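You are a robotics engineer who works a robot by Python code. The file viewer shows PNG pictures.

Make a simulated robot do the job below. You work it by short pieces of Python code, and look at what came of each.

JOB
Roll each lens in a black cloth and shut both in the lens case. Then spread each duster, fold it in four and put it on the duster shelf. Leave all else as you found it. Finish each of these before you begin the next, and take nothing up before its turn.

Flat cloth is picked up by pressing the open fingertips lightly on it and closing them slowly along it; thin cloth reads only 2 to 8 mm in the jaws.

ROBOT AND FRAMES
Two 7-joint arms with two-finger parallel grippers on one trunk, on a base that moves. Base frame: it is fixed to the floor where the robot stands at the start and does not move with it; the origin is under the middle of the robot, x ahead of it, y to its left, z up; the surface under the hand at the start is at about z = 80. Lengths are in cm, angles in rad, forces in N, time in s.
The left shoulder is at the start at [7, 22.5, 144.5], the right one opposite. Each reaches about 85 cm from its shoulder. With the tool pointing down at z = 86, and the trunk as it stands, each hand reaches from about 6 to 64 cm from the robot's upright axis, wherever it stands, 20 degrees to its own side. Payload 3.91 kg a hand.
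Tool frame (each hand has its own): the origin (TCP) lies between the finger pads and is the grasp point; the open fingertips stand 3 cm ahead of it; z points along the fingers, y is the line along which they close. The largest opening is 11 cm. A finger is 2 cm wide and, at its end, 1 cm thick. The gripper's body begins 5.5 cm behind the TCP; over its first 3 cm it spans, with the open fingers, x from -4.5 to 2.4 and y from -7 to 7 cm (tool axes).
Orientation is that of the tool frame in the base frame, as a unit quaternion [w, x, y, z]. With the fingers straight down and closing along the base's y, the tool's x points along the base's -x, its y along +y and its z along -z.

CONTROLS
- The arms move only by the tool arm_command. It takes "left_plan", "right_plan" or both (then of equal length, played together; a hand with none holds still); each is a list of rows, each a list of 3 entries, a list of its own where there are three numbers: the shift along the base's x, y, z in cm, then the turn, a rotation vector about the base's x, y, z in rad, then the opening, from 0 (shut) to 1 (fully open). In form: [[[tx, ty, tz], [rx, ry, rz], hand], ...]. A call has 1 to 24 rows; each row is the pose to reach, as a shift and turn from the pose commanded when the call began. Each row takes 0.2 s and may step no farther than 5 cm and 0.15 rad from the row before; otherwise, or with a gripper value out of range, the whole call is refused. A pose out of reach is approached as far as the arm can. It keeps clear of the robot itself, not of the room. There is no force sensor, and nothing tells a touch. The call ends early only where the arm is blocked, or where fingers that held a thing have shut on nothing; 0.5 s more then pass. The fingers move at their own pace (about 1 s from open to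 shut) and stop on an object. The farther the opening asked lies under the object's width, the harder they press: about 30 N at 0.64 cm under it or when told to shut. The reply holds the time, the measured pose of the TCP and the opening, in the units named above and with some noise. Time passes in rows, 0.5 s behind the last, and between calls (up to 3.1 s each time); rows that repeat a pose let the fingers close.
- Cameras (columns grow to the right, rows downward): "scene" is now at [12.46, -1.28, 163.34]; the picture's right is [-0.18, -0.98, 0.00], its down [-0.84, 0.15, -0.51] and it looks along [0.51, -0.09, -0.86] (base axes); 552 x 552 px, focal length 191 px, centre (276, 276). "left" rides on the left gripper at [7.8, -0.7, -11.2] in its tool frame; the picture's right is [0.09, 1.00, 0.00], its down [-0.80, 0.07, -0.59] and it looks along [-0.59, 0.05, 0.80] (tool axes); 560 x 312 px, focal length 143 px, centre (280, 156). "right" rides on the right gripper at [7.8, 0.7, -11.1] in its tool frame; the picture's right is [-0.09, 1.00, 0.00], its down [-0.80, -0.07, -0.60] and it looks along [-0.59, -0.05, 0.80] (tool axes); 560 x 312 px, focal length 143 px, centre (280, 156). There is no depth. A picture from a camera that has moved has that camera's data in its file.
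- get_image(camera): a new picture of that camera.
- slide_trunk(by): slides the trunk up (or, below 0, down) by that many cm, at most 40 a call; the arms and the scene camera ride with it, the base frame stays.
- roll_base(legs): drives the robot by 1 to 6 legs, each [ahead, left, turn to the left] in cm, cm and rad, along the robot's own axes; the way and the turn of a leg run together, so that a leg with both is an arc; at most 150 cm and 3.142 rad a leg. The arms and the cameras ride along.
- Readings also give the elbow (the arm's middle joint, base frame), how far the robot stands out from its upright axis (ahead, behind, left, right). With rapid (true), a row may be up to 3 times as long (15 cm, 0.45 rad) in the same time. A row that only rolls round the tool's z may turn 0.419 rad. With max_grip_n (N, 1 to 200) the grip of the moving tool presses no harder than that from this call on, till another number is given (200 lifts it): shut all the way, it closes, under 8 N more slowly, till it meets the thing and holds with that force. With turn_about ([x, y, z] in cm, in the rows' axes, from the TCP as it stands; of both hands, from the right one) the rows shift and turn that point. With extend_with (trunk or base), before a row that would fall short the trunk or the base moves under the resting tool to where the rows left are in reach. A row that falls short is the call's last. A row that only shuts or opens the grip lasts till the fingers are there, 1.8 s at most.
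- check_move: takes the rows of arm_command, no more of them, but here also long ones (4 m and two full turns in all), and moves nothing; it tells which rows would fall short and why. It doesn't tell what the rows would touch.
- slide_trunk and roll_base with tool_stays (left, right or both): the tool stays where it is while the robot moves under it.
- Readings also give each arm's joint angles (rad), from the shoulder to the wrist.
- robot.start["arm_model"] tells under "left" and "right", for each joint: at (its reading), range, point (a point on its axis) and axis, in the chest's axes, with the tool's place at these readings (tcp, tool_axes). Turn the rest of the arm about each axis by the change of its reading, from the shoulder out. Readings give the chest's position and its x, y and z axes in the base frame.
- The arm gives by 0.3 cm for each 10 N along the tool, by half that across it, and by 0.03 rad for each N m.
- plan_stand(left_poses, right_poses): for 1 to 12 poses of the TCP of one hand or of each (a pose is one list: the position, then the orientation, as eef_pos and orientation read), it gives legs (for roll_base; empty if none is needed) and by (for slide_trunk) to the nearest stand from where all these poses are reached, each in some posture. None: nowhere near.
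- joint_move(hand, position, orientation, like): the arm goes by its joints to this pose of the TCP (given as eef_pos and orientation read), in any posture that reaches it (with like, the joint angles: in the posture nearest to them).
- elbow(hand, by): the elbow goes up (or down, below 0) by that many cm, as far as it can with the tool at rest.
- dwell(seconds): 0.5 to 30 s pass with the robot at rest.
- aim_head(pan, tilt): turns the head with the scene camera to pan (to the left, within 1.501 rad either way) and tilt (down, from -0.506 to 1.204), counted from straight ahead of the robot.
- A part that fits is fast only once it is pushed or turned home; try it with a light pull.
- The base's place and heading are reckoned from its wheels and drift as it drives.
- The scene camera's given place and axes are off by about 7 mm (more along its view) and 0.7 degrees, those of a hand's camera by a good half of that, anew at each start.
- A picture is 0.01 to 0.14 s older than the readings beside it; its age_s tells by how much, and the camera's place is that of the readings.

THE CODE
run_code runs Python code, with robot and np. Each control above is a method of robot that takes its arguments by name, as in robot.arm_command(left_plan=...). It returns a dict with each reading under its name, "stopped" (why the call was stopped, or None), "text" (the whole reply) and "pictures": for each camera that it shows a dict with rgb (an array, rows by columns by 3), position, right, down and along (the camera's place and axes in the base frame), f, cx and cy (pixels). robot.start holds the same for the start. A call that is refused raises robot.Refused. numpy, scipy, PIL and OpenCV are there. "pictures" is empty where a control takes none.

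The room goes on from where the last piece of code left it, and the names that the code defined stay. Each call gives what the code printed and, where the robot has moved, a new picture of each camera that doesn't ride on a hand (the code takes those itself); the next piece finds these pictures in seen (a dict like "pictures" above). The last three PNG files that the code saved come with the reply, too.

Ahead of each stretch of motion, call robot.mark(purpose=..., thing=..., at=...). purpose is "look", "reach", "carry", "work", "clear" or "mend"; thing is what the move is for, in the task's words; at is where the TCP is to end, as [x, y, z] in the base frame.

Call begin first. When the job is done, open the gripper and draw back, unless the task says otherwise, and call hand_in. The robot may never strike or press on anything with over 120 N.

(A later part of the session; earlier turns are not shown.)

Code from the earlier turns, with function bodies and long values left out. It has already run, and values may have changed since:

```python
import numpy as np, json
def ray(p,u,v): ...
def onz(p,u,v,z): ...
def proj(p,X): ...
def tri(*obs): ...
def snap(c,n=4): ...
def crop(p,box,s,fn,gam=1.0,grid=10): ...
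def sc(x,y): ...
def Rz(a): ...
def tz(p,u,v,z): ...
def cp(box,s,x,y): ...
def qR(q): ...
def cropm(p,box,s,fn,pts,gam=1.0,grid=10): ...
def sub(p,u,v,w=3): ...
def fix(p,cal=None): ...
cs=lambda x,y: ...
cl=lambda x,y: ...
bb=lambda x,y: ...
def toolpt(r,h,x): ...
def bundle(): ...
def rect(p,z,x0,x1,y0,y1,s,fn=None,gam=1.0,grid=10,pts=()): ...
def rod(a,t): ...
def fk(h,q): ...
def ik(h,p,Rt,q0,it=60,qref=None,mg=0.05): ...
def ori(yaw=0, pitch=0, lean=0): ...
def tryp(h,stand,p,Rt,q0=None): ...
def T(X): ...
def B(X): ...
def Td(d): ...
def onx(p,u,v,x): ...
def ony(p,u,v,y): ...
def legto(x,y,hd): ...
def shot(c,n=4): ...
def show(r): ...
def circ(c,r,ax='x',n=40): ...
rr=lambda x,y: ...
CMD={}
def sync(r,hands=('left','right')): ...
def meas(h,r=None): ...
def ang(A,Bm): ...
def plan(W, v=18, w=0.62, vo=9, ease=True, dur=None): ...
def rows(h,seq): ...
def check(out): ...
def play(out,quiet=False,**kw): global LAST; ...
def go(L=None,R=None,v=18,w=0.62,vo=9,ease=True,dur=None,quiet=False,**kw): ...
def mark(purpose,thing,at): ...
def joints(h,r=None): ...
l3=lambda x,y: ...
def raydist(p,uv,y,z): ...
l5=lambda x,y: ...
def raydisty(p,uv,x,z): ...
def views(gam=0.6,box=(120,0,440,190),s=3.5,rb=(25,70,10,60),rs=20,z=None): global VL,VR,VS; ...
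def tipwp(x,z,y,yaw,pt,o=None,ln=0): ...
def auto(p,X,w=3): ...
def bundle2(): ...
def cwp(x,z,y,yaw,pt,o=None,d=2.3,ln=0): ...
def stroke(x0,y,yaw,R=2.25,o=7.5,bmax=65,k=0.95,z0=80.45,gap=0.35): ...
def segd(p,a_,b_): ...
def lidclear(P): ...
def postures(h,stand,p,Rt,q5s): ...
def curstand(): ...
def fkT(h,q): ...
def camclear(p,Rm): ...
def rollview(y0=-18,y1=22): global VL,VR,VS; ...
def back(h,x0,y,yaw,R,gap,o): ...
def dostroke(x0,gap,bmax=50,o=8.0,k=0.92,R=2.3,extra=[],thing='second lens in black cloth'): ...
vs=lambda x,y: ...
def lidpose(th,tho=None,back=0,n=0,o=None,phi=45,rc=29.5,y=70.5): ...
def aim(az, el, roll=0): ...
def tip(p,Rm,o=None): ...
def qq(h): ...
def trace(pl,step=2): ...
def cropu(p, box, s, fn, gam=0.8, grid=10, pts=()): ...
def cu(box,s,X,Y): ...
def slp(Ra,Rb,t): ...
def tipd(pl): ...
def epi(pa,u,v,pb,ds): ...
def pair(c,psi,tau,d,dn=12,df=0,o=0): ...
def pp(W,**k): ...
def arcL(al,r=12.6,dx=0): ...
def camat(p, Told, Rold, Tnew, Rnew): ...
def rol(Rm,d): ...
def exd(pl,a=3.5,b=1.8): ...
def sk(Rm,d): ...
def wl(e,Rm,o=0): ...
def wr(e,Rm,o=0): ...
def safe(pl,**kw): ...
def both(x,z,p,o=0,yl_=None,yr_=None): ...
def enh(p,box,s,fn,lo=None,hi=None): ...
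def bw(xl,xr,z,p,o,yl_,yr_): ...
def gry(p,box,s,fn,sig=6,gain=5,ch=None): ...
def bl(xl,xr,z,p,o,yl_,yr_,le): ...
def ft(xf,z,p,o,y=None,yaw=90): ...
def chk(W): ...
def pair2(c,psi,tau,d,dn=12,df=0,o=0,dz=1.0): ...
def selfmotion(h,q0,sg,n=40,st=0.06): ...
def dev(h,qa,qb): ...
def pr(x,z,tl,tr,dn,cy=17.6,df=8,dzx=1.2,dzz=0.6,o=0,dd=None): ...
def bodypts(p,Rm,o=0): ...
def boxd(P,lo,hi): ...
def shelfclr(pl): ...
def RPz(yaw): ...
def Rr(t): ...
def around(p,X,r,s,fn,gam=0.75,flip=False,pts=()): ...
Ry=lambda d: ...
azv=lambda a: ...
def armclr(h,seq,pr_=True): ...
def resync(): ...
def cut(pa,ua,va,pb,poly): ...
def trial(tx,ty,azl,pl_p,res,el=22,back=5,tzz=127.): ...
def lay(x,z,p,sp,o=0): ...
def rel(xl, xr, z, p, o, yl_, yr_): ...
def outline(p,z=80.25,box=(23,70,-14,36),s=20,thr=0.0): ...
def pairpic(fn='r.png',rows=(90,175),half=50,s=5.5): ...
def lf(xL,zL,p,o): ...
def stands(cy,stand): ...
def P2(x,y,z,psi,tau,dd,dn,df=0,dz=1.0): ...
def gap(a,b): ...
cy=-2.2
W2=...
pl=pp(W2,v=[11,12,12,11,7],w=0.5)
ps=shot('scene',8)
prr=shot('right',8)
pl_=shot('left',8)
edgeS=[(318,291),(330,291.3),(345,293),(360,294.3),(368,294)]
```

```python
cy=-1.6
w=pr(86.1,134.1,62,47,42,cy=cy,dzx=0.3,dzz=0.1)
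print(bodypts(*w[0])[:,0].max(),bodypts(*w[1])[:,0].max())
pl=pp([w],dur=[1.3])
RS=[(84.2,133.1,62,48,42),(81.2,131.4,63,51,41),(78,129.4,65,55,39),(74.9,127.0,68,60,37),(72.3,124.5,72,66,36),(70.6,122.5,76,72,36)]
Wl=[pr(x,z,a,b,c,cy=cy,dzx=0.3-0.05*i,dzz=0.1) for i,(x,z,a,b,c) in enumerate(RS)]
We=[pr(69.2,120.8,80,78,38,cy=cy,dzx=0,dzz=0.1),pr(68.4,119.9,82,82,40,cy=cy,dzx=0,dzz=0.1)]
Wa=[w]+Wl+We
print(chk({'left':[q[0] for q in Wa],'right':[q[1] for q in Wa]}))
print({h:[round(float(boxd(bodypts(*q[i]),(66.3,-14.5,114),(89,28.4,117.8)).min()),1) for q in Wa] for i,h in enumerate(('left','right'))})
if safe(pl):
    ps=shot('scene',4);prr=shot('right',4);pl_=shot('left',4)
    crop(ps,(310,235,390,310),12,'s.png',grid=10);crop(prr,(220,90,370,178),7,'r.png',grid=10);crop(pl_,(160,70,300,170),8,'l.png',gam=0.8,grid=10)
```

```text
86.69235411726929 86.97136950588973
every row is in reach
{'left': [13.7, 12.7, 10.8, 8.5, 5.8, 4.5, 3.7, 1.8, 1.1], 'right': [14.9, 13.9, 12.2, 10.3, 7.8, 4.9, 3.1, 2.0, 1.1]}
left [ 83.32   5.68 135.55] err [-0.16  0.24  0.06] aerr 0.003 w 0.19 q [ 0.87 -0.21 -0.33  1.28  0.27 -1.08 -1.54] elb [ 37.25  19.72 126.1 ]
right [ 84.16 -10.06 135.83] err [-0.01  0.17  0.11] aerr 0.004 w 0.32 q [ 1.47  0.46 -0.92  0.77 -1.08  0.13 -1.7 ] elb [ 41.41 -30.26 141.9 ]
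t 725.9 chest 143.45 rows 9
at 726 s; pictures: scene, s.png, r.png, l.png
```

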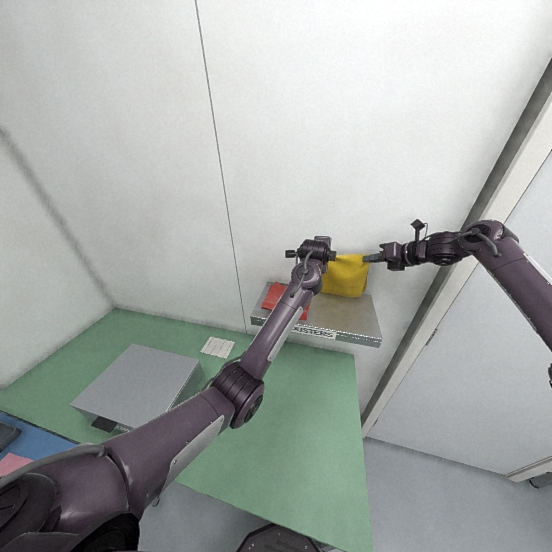

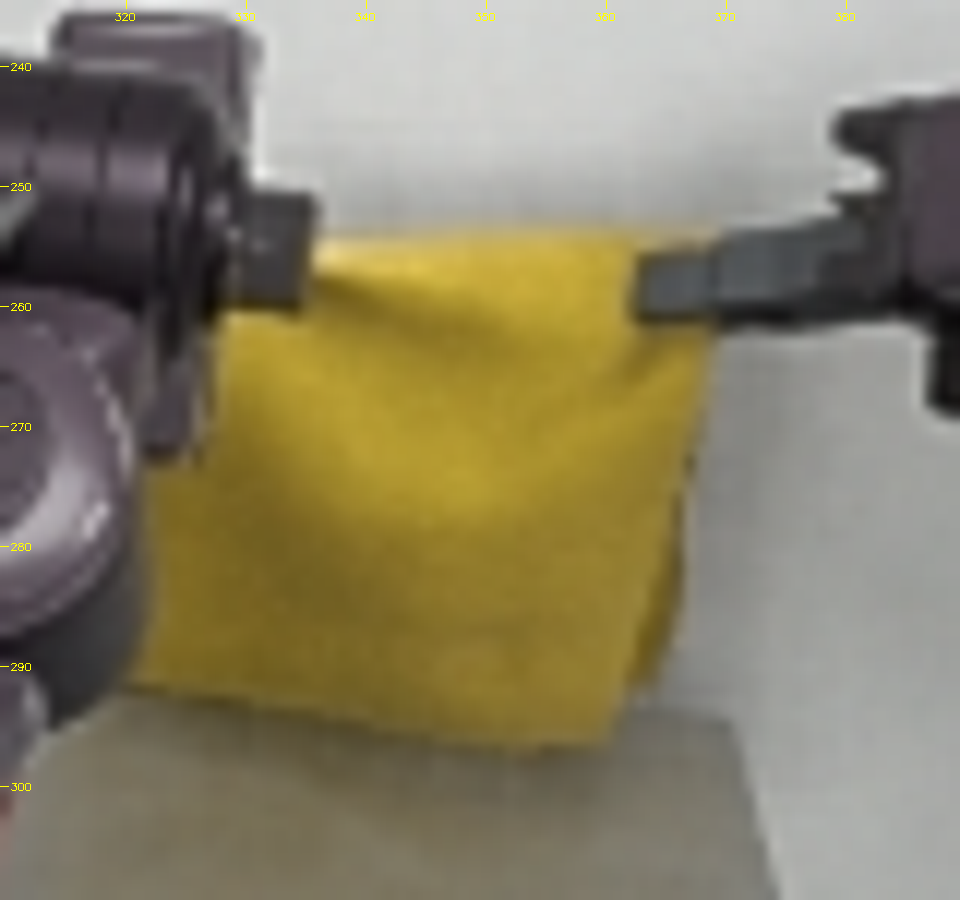

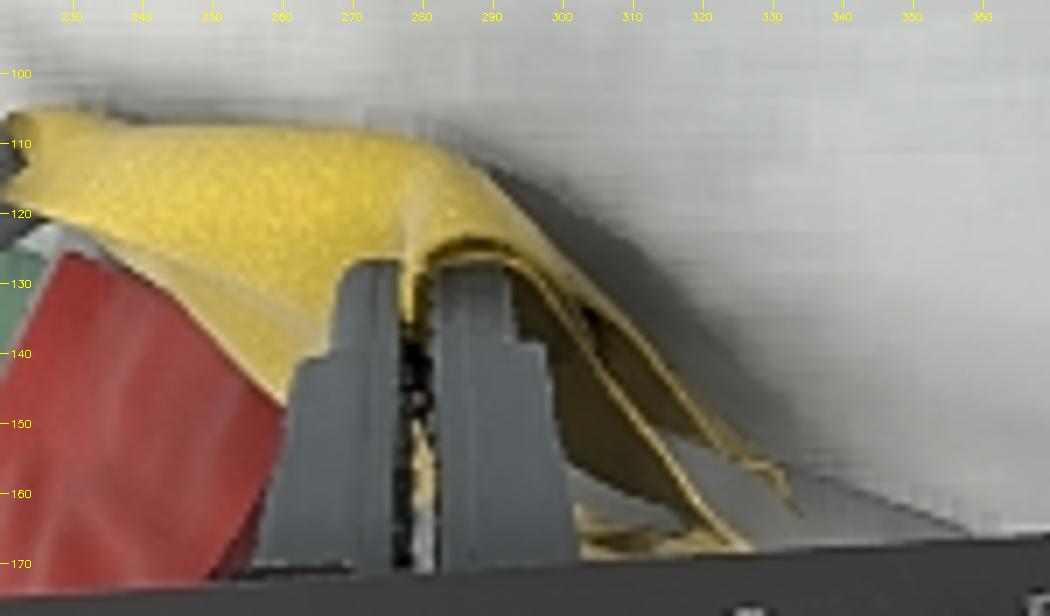

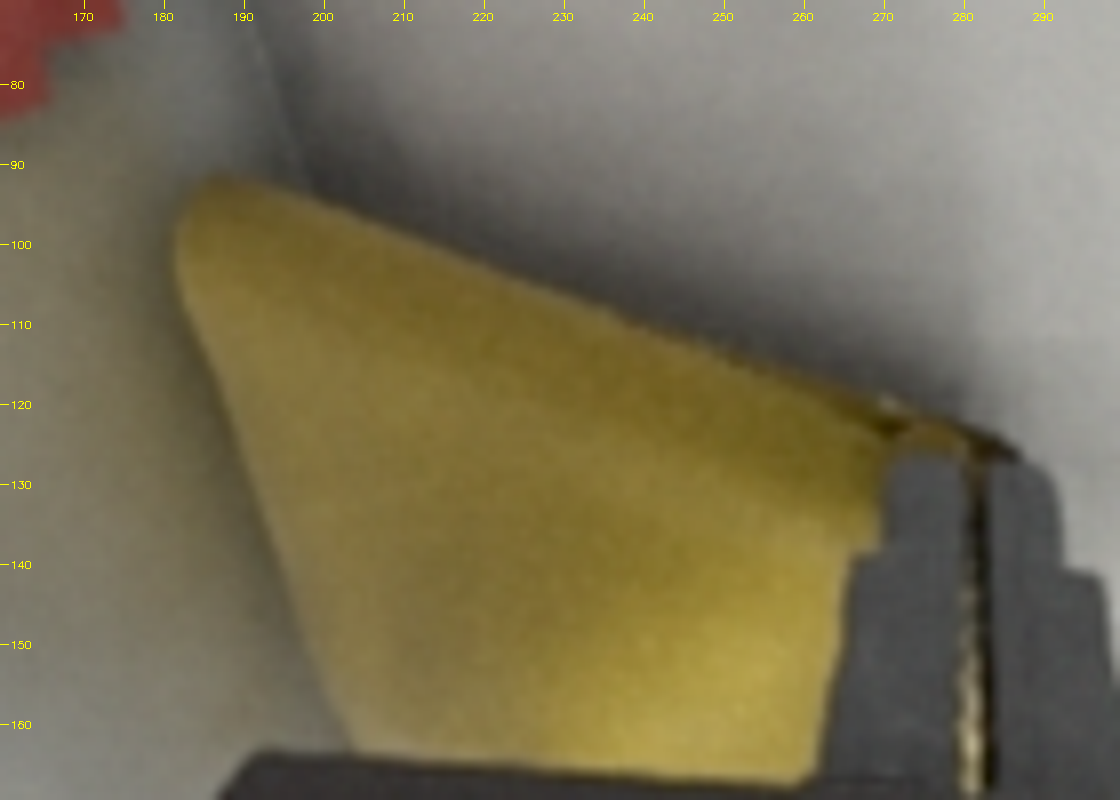

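```python
edgeS=[(316,291.5),(322,291.8),(330,293),(340,295),(350,296.8),(360,296.8)]
for u,v in [(186,91),(181.5,100),(183,108),(189,122),(196,145),(203,162)]: print((u,v),cut(pl_,u,v,ps,edgeS))
X,e=tri((ps,364,292),(prr,334,163.5));print('far R',T(X),e)
```

```text
(186, 91) (array([ 86.73,   5.83, 116.96]), np.float64(0.02))
(181.5, 100) (array([ 84.74,   5.53, 118.5 ]), np.float64(0.04))
(183, 108) (array([ 84.25,   4.66, 118.98]), np.float64(0.04))
(189, 122) (array([ 84.34,   2.27, 118.87]), np.float64(0.05))
(196, 145) (array([ 83.9 ,  -2.1 , 118.95]), np.float64(0.01))
(203, 162) (array([ 83.9 ,  -6.56, 118.84]), np.float64(0.05))
far R [ 86.64 -10.88 120.07] [array([-0.5, -0.3]), array([0.8, 0.9])]
at 726 s; pictures: none, as the robot has not moved
```

```python
RS=[(84.0,133.6,62,48,42),(81.2,131.9,63,51,41),(78.2,129.6,65,55,39),(75.2,127.0,68,60,37),(72.7,124.5,72,66,36),(71.0,122.6,76,72,36)]
Wl=[pr(x,z,a,b,c,cy=cy,dzx=0.3-0.05*i,dzz=0.1) for i,(x,z,a,b,c) in enumerate(RS)]
pl={'left':[w[0] for w in Wl],'right':[w[1] for w in Wl]}
if safe(pl):
    ps=shot('scene',8);prr=shot('right',6);pl_=shot('left',6)
    rect(ps,118.4,60,92,-20,14,28,'s.png',gam=0.9,grid=5);crop(prr,(200,30,420,178),5,'r.png',grid=20);crop(pl_,(200,50,360,170),6.5,'l.png',gam=0.8,grid=20)
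```

```text
left [ 67.84   5.74 123.41] err [-0.27  0.3   0.09] aerr 0.003 w 0.19 q [ 0.29  0.12 -0.73  1.84  0.61 -0.73 -1.52] elb [ 23.69  28.82 115.2 ]
right [ 68.37  -9.7  123.57] err [-0.28  0.28  0.12] aerr 0.003 w 0.35 q [ 0.6   0.99 -0.8   1.88 -0.24 -0.16 -1.85] elb [ 24.96 -42.74 129.6 ]
t 727.8 chest 143.47 rows 6
at 728 s; pictures: scene, s.png, r.png, l.png
```

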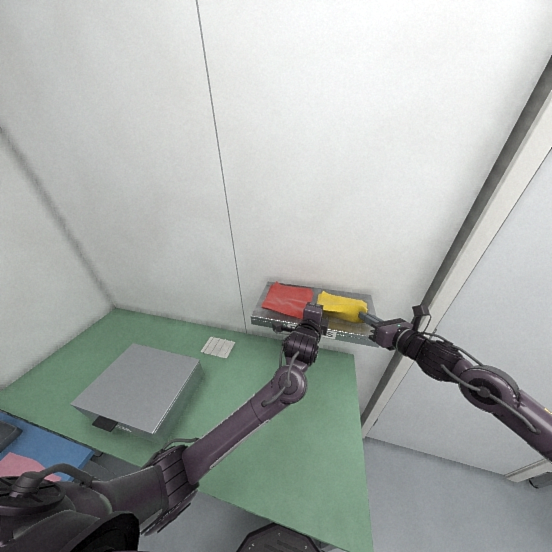

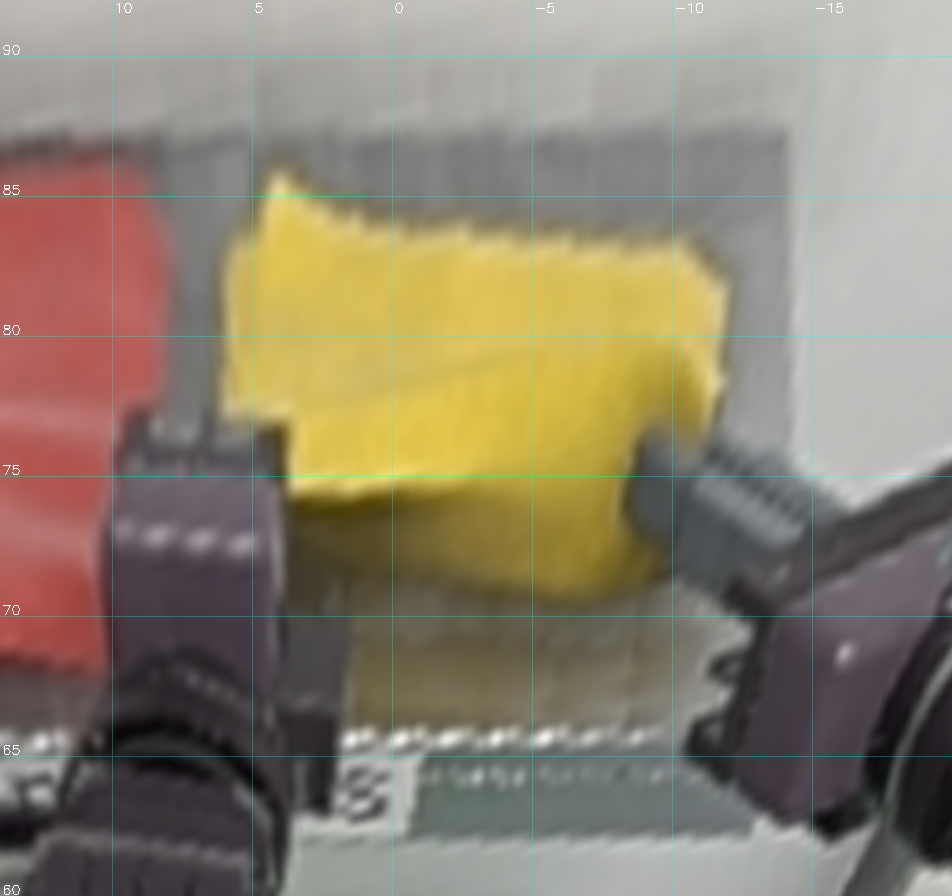

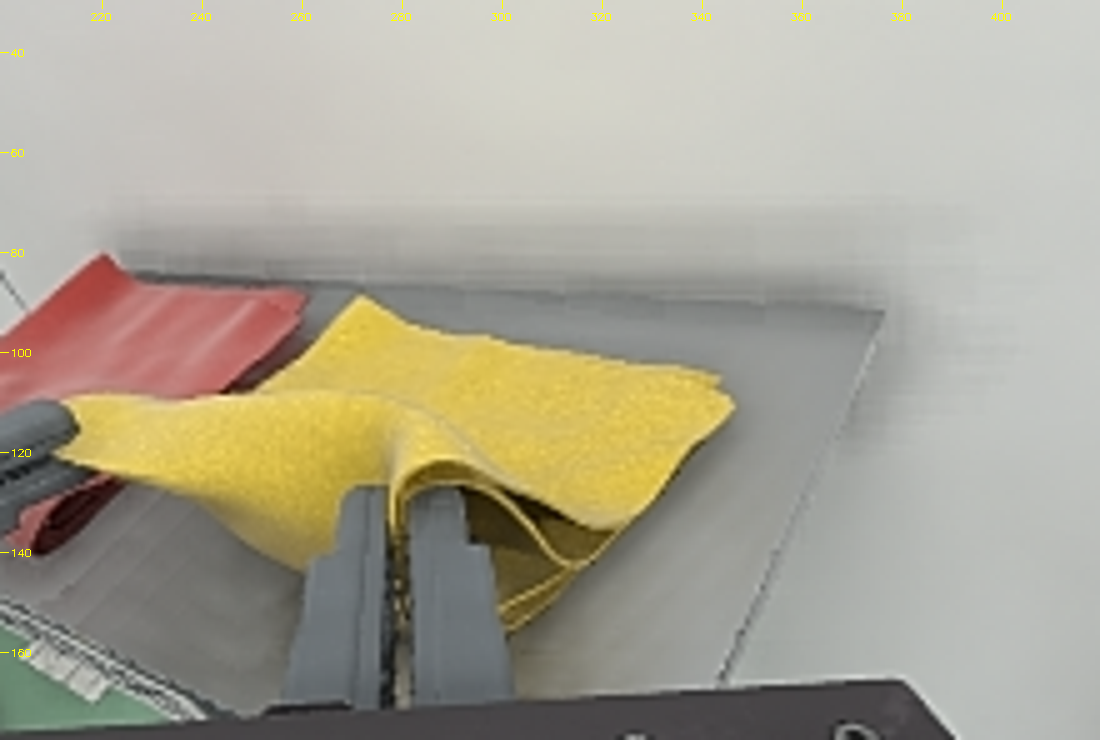

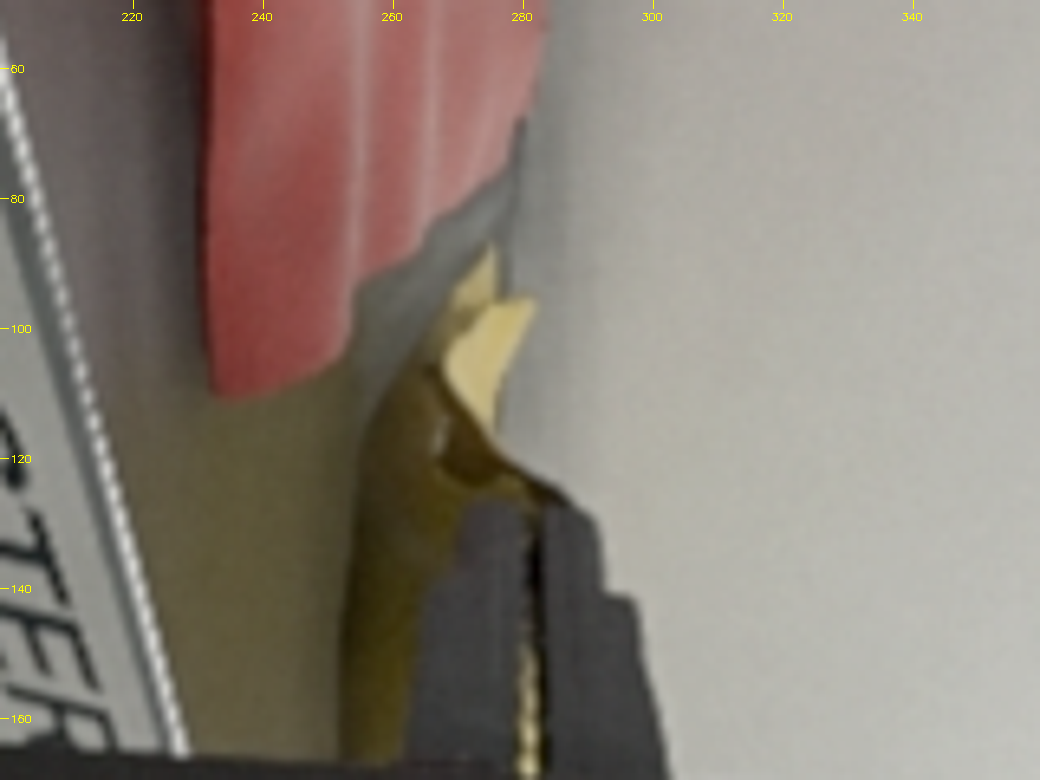

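```python
We=[pr(69.7,120.9,80,78,38,cy=cy,dzx=0,dzz=0.1),pr(68.9,119.8,82,82,40,cy=cy,dzx=0,dzz=0.1)]
if safe(pp(We,v=4)):
    ps=shot('scene',8);prr=shot('right',6);pl_=shot('left',6)
    rect(ps,118.6,60,92,-20,14,28,'s.png',gam=0.9,grid=5);crop(prr,(200,50,380,178),6,'r.png',grid=20);crop(pl_,(220,60,340,170),8,'l.png',gam=0.7,grid=20)
```

```text
left [ 65.75   5.78 120.32] err [-0.21  0.34  0.11] aerr 0.003 w 0.19 q [ 0.2   0.18 -0.8   1.83  0.65 -0.52 -1.5 ] elb [ 21.05  30.45 114.6 ]
right [ 66.38  -9.88 120.34] err [-0.24  0.28  0.12] aerr 0.006 w 0.35 q [ 0.46  1.   -0.85  1.84  0.02  0.04 -2.07] elb [ 22.77 -42.78 128.3 ]
t 730.2 chest 143.46 rows 7
at 730 s; pictures: scene, s.png, r.png, l.png
```

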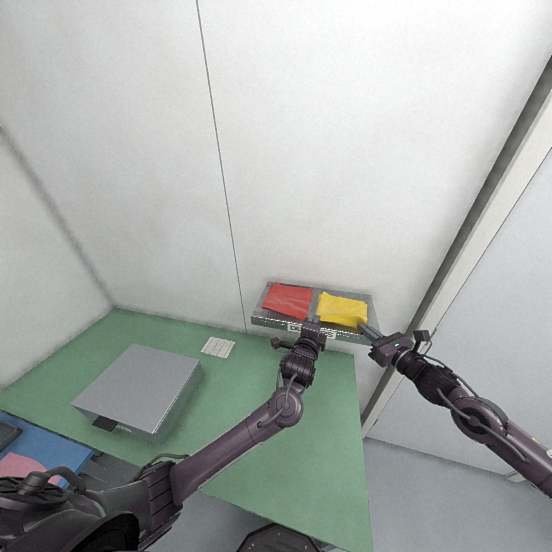

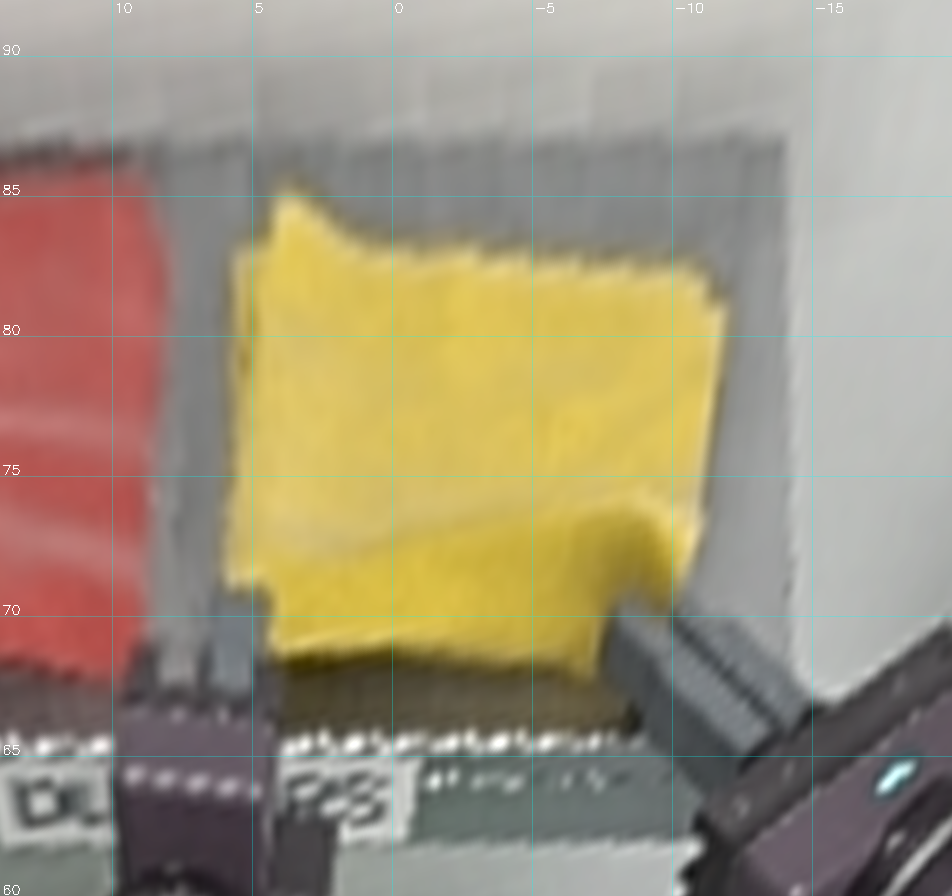

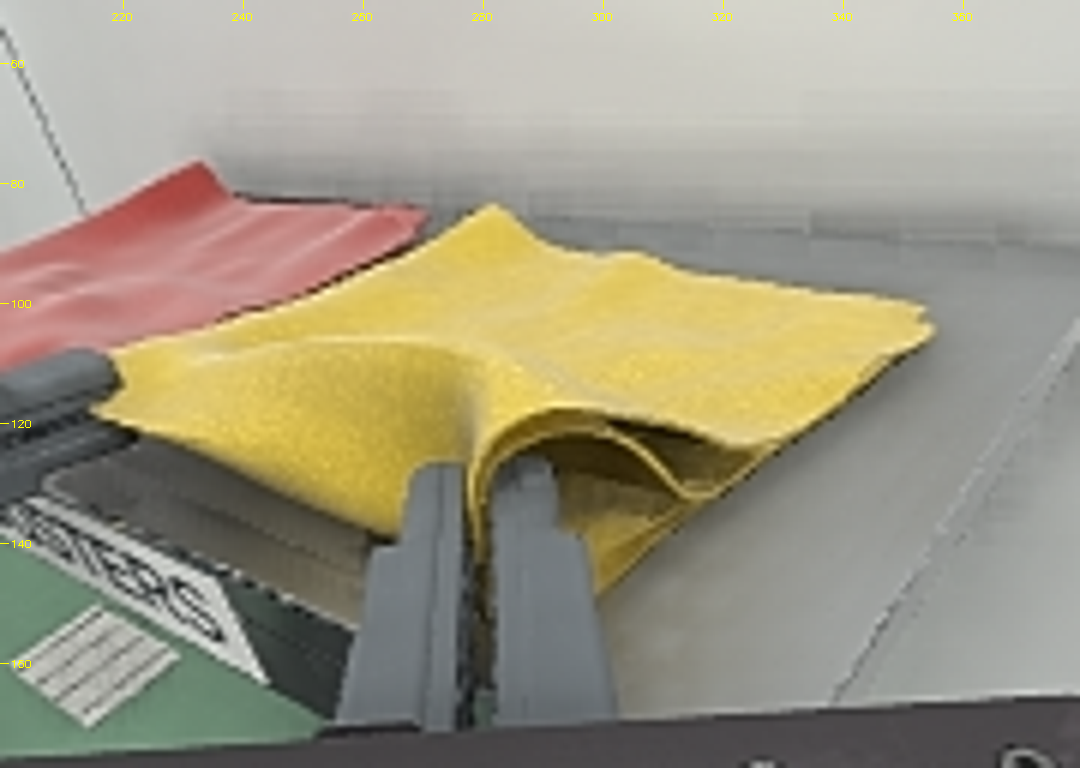

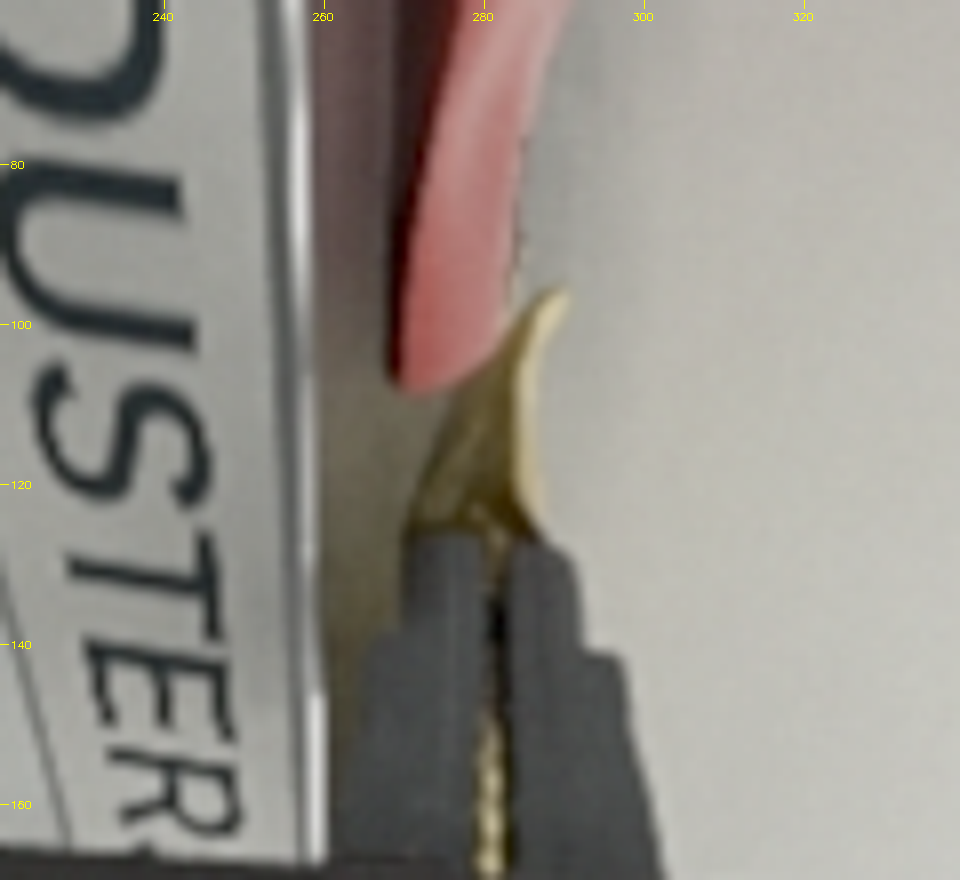

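```python
p,Rm,o=CMD['right'];yax=Rm[:,1]*np.sign(Rm[:,1]@[-0.64,0.77,0]);print(yax)   # toward the outer finger
dv=np.array([-0.6,-0.8,0.0])
WR=[(p+yax*0.9,Rm,2.6),(p+yax*0.9+dv*2.5,Rm,2.6),(p+yax*0.9+dv*5+[-1,0,0.6],Rm,2.6),(p+yax*0.9+dv*7+[-3,0,2.5],Rm,3)]
pl=plan({'right':WR},dur=[0.7,0.6,0.4,0.4])
print([round(float(boxd(bodypts(*q),(66.3,-14.5,114),(89,28.4,117.8)).min()),1) for q in pl['right']])
mark('clear','yellow duster',WR[-1][0])
if safe(pl):
    ps=shot('scene',8);prr=shot('right',6);pl_=shot('left',6)
    rect(ps,118.6,60,92,-20,14,28,'s.png',gam=0.9,grid=5);crop(prr,(170,40,380,178),5.2,'r.png',grid=20);crop(pl_,(220,60,340,170),8,'l.png',gam=0.7,grid=20)
```

```text
[-0.64  0.77  0.09]
[1.0, 1.0, 1.0, 1.0, 1.0, 1.0, 1.0, 1.0, 1.2, 1.7, 3.0, 4.4, 5.1]
right [ 58.71 -14.83 122.86] err [-0.14  0.23  0.06] aerr 0.005 w 2.88 q [ 0.23  1.37 -0.79  2.12  0.23  0.08 -1.95] elb [ 16.97 -47.6  136.6 ]
t 733.3 chest 143.46 rows 13
at 733 s; pictures: scene, s.png, r.png, l.png
```

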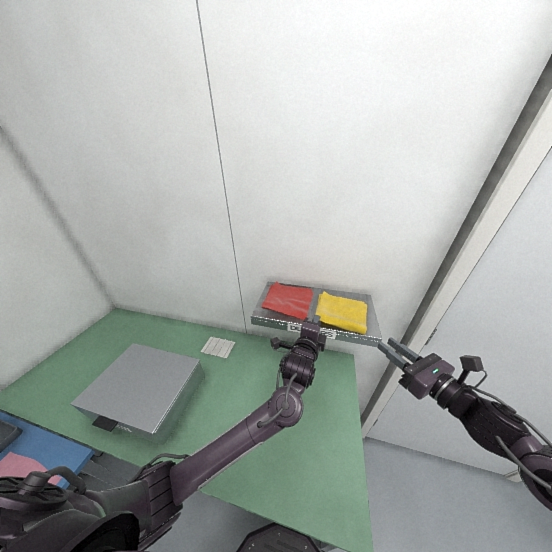

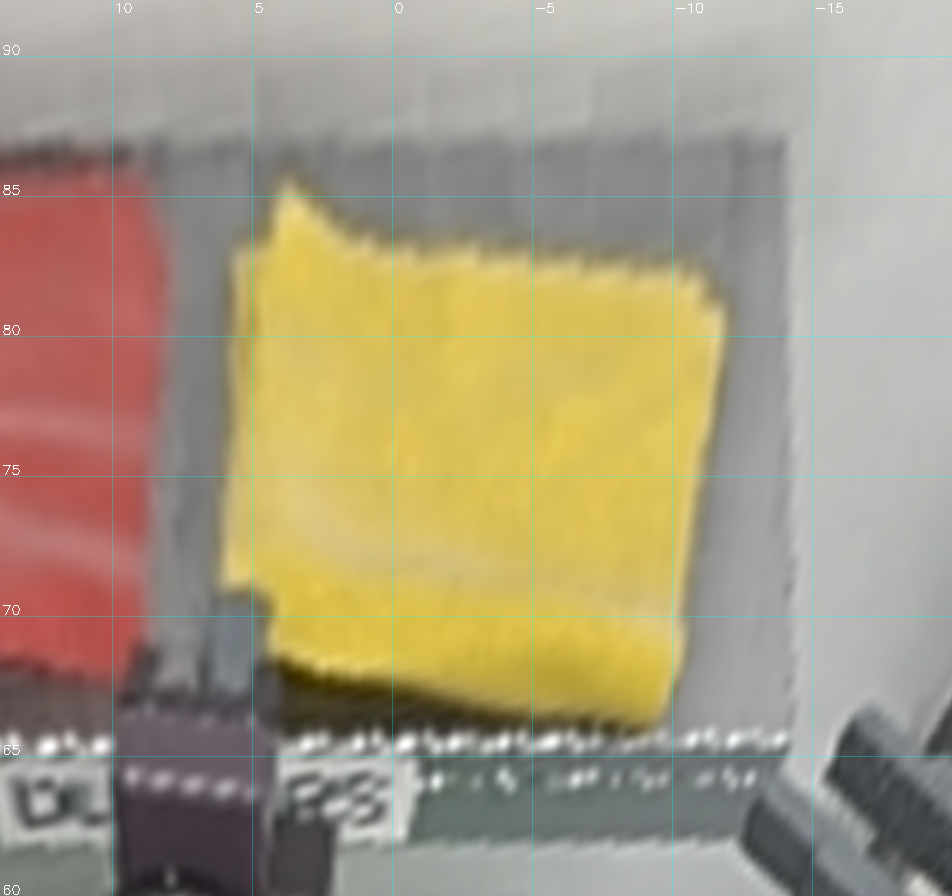

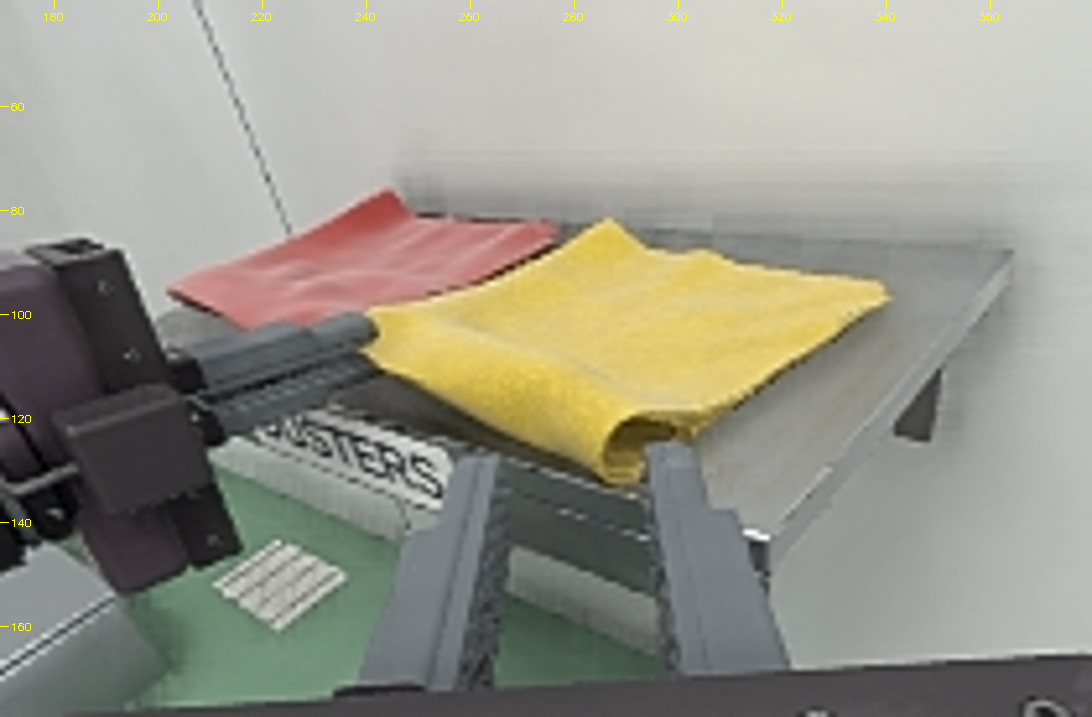

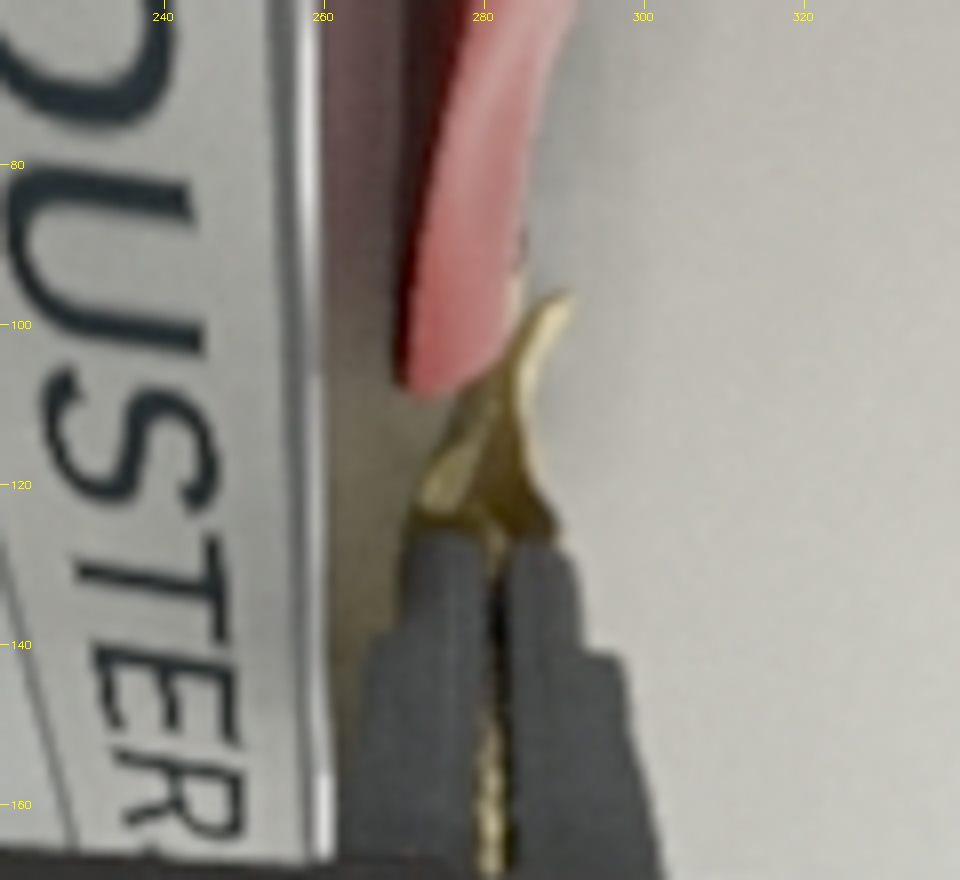

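```python
p,Rm,o=CMD['left'];up=Rm[:,1]*np.sign(Rm[2,1])
WL=[(p+up*1.1,Rm,2.6),(p+up*1.1+[-2.2,0.3,0],Rm,2.8),(p+up*1.1+[-5,1.0,0.5],Rm,3),(p+up*1.1+[-8,2.5,2.5],Rm,3.5)]
pl=plan({'left':WL},dur=[0.7,0.6,0.4,0.4])
print([round(float(boxd(bodypts(*q),(66.3,-14.5,114),(89,28.4,117.8)).min()),1) for q in pl['left']])
mark('clear','yellow duster',WL[-1][0])
if safe(pl):
    ps=shot('scene',12);prr=shot('right',8);pl_=shot('left',8)
    rect(ps,118.6,60,92,-20,32,21,'s.png',gam=0.9,grid=5);crop(prr,(190,60,380,160),5.8,'r.png',grid=10);cropu(pl_,(230,0,330,175),6,'l.png',gam=0.7,grid=10)
```

```text
[0.8, 0.9, 0.9, 0.8, 0.7, 0.7, 0.7, 0.7, 1.3, 2.7, 4.2, 5.6, 6.2]
left [ 57.87   8.2  123.87] err [-0.24  0.26  0.07] aerr 0.007 w 3.52 q [ 0.04  0.29 -0.86  2.16  0.82 -0.57 -1.67] elb [ 16.25  33.61 114.4 ]
t 737.1 chest 143.46 rows 13
at 737 s; pictures: scene, s.png, r.png, l.png
```

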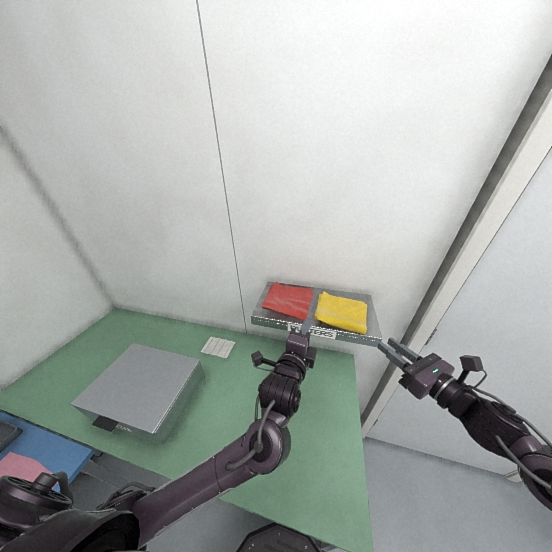

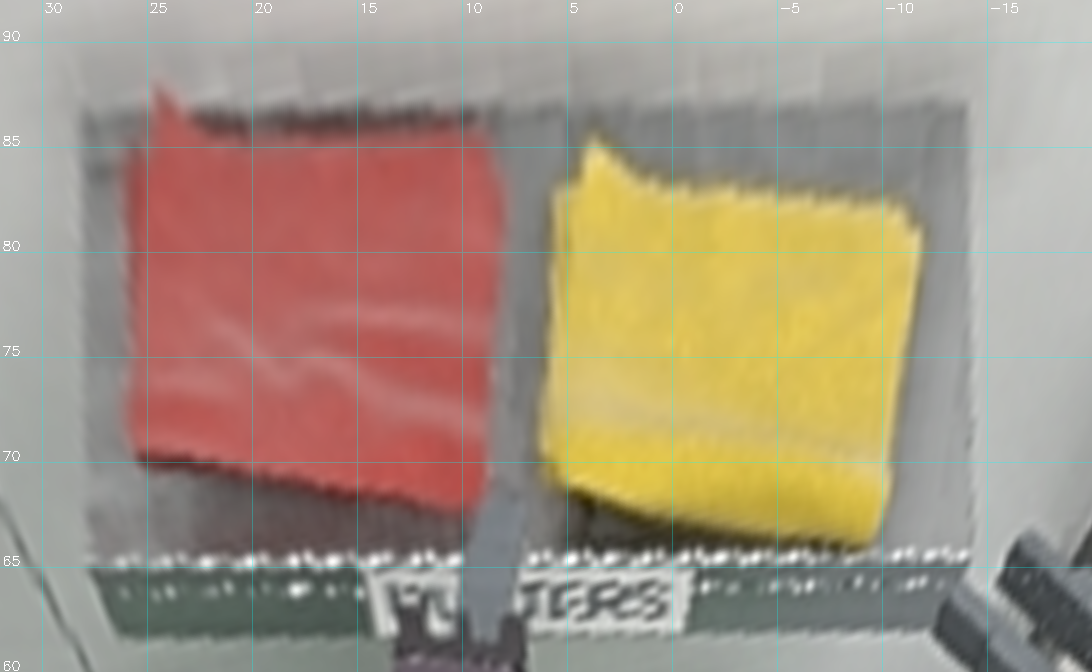

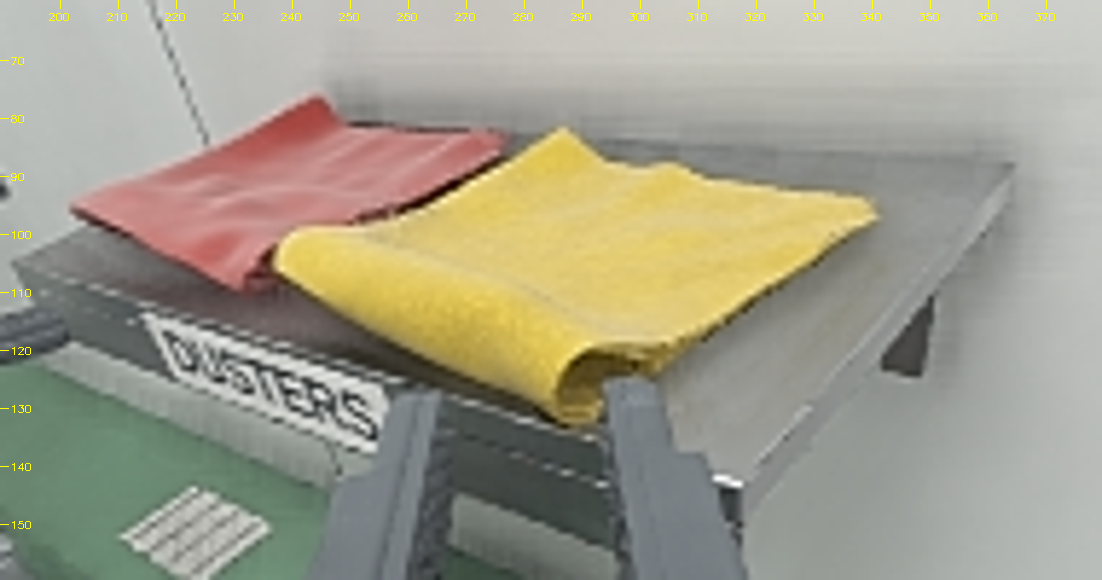

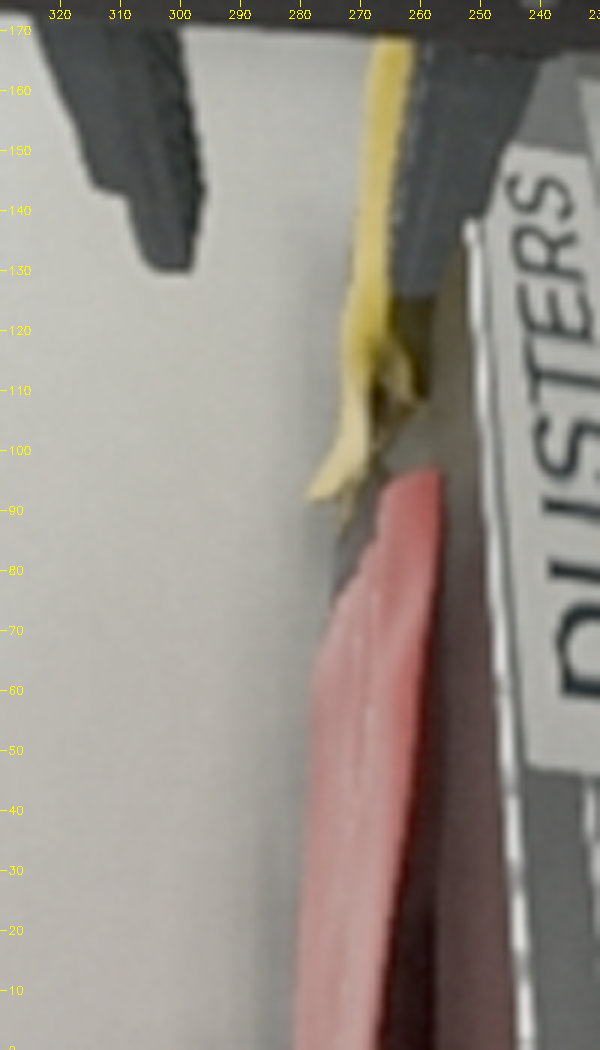

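```python
crop(ps,(305,285,385,345),14,'s.png',gam=1.0,grid=10)
crop(prr,(270,108,325,150),20,'r.png',grid=5)
X,e=tri((ps,381.3,338.3),(prr,317.3,142.8));print('shelf FR',T(X),e)
for n,a,b in [('far L top',(323.3,291.6),(287,81.3)),('far R top',(367,303.5),(341.3,96.5))]:
    X,e=tri((ps,*a),(prr,*b));print(n,T(X),e)
for y in (-9.5,-10):
    print(y,[ony(prr,u,v,y).round(2) for u,v in [(285.5,127),(288,121.5),(293,118.7),(300,119),(290,132.5),(304,123.5)]])
```

```text
shelf FR [ 66.48 -14.42 117.84] [array([ 0. , -0.2]), array([-0.2,  0.4])]
far L top [ 83.87   4.1  119.74] [array([ 0.3, -0.6]), array([-0.5,  1. ])]
far R top [ 81.32 -11.9  118.6 ] [array([-0.1,  0.2]), array([ 0.3, -0.4])]
-9.5 [array([ 65.7 ,  -9.5 , 119.82]), array([ 66.47,  -9.5 , 120.36]), array([ 67.76,  -9.5 , 120.15]), array([ 69.64,  -9.5 , 119.1 ]), array([ 66.55,  -9.5 , 118.27]), array([ 70.74,  -9.5 , 117.6 ])]
-10 [array([ 65.16, -10.  , 120.27]), array([ 65.89, -10.  , 120.78]), array([ 67.14, -10.  , 120.58]), array([ 68.94, -10.  , 119.57]), array([ 65.97, -10.  , 118.78]), array([ 70.  , -10.  , 118.13])]
at 737 s; pictures: s.png, r.png
```

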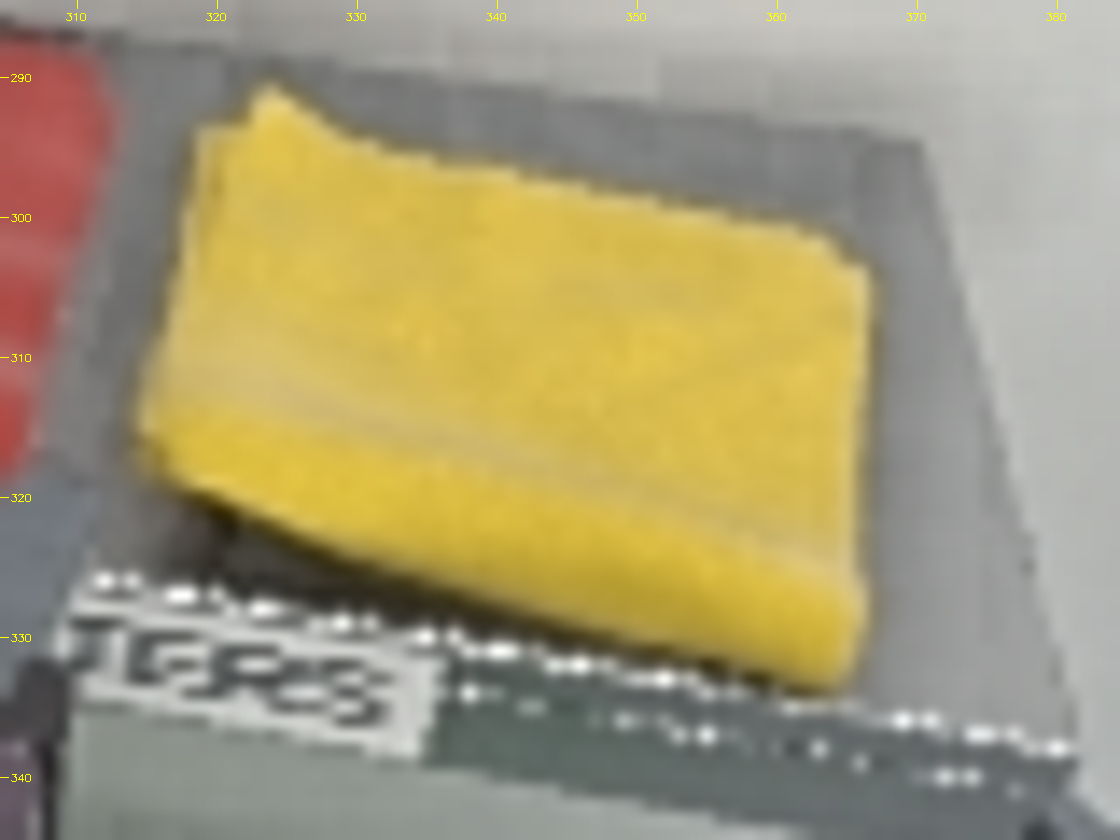

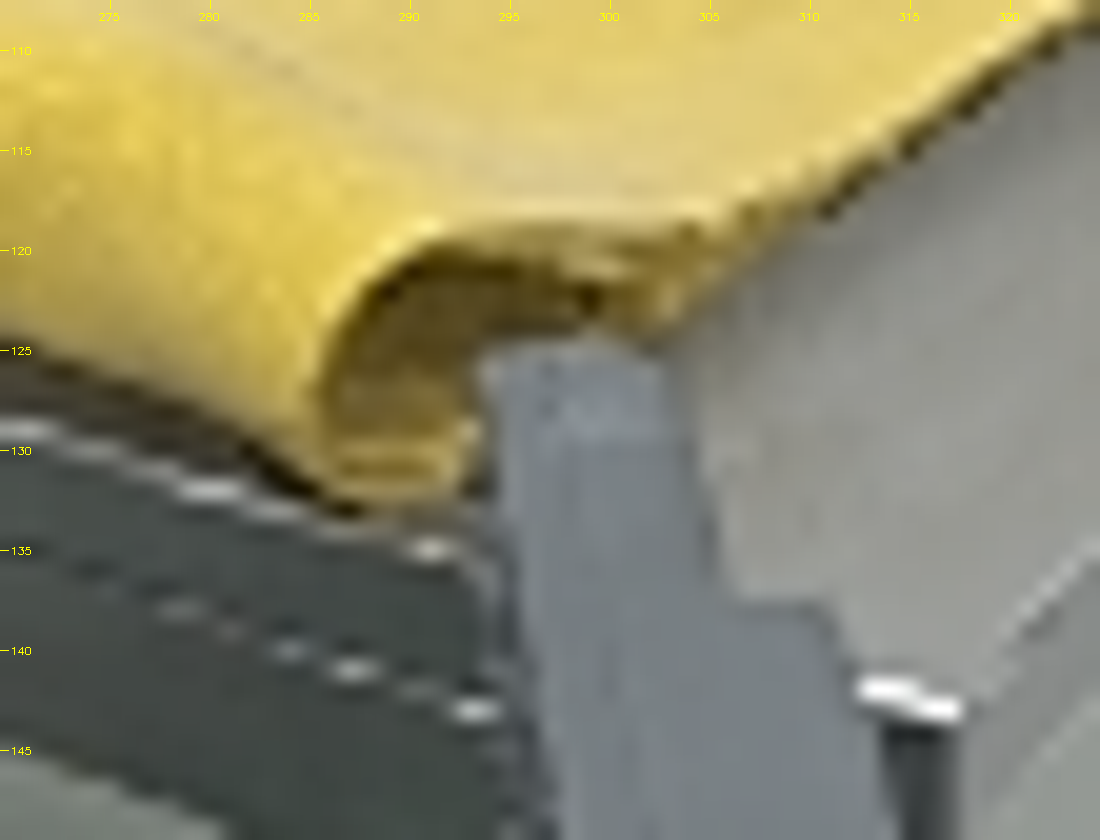

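```python
R0r=CMD['right'][1];R0l=CMD['left'][1]
WR=[tip((67.5,-8.5,124.6),slp(R0r,RPz(-5),0.6),4.2),tip((73.8,-5.3,121.8),RPz(-5),4.5),tip((74.5,-5.2,118.95),RPz(-5),4.5)]
WL=[tip((58.5,15,121),slp(R0l,ori(-90,65),0.5),5),tip((56,22,116.5),ori(-90,65),7),tip((55.5,24,115),ori(-90,62),8)]
pl=plan({'left':WL,'right':WR},v=[12,11,4.5],w=0.7)
print(len(pl['left']),check(pl))
print([round(gap(a,b),1).item() for a,b in zip(pl['left'],pl['right'])])
print({h:[round(float(boxd(bodypts(*q),(66.3,-14.5,114),(89,28.4,117.8)).min()),1) for q in pl[h]] for h in pl})
print([round(float(boxd(bodypts(*q),(65.6,-11,117),(71,6.5,120.6)).min()),1) for q in pl['right']])
```

```text
14 every row is in reach
[17.1, 16.4, 15.8, 15.6, 15.4, 15.3, 15.3, 16.0, 16.9, 17.2, 17.8, 18.3, 18.4, 18.3]
{'left': [6.3, 6.7, 7.2, 7.7, 8.2, 8.9, 8.9, 9.0, 8.9, 8.8, 8.8, 8.7, 8.6, 8.6], 'right': [5.1, 5.1, 5.3, 5.5, 5.7, 5.5, 5.0, 4.4, 3.6, 3.0, 2.2, 1.4, 0.7, 0.4]}
[4.5, 3.6, 3.0, 2.9, 3.0, 2.7, 2.2, 1.7, 1.9, 2.0, 1.4, 0.6, 0.2, 0.2]
at 737 s; pictures: scene
```

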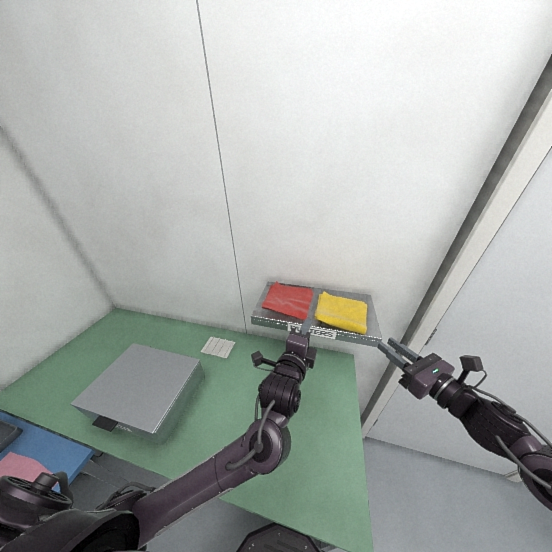

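```python
mark('reach','yellow duster',WR[-1][0])
if safe(pl):
    w=tip((77.2,-5.1,118.97),RPz(-1),4.5)
    mark('carry','yellow duster',w[0])
    safe(plan({'right':[w]},dur=[1.2]))
    ps=shot('scene',8);prr=shot('right',6)
    rect(ps,118.6,60,92,-20,32,21,'s.png',gam=0.9,grid=5);crop(prr,(150,50,400,180),4.4,'r.png',grid=20)
```

```text
left [ 52.73  24.27 116.51] err [-0.12  0.27  0.1 ] aerr 0.007 w 8.0 q [-0.33  0.72 -0.44  2.38  0.53 -0.86 -1.22] elb [  7.95  45.62 121.  ]
right [ 72.09  -4.59 121.09] err [-0.18  0.41  0.13] aerr 0.003 w 4.48 q [ 0.91  0.39 -0.8   1.58 -1.   -1.24 -1.29] elb [ 36.93 -28.49 127.2 ]
t 740.9 chest 143.46 rows 14
right [ 74.71  -4.69 121.11] err [-0.26  0.37  0.13] aerr 0.006 w 4.48 q [ 0.98  0.41 -0.87  1.49 -0.92 -1.11 -1.39] elb [ 37.86 -29.05 129.  ]
t 742.9 chest 143.46 rows 8
at 743 s; pictures: scene, s.png, r.png
```

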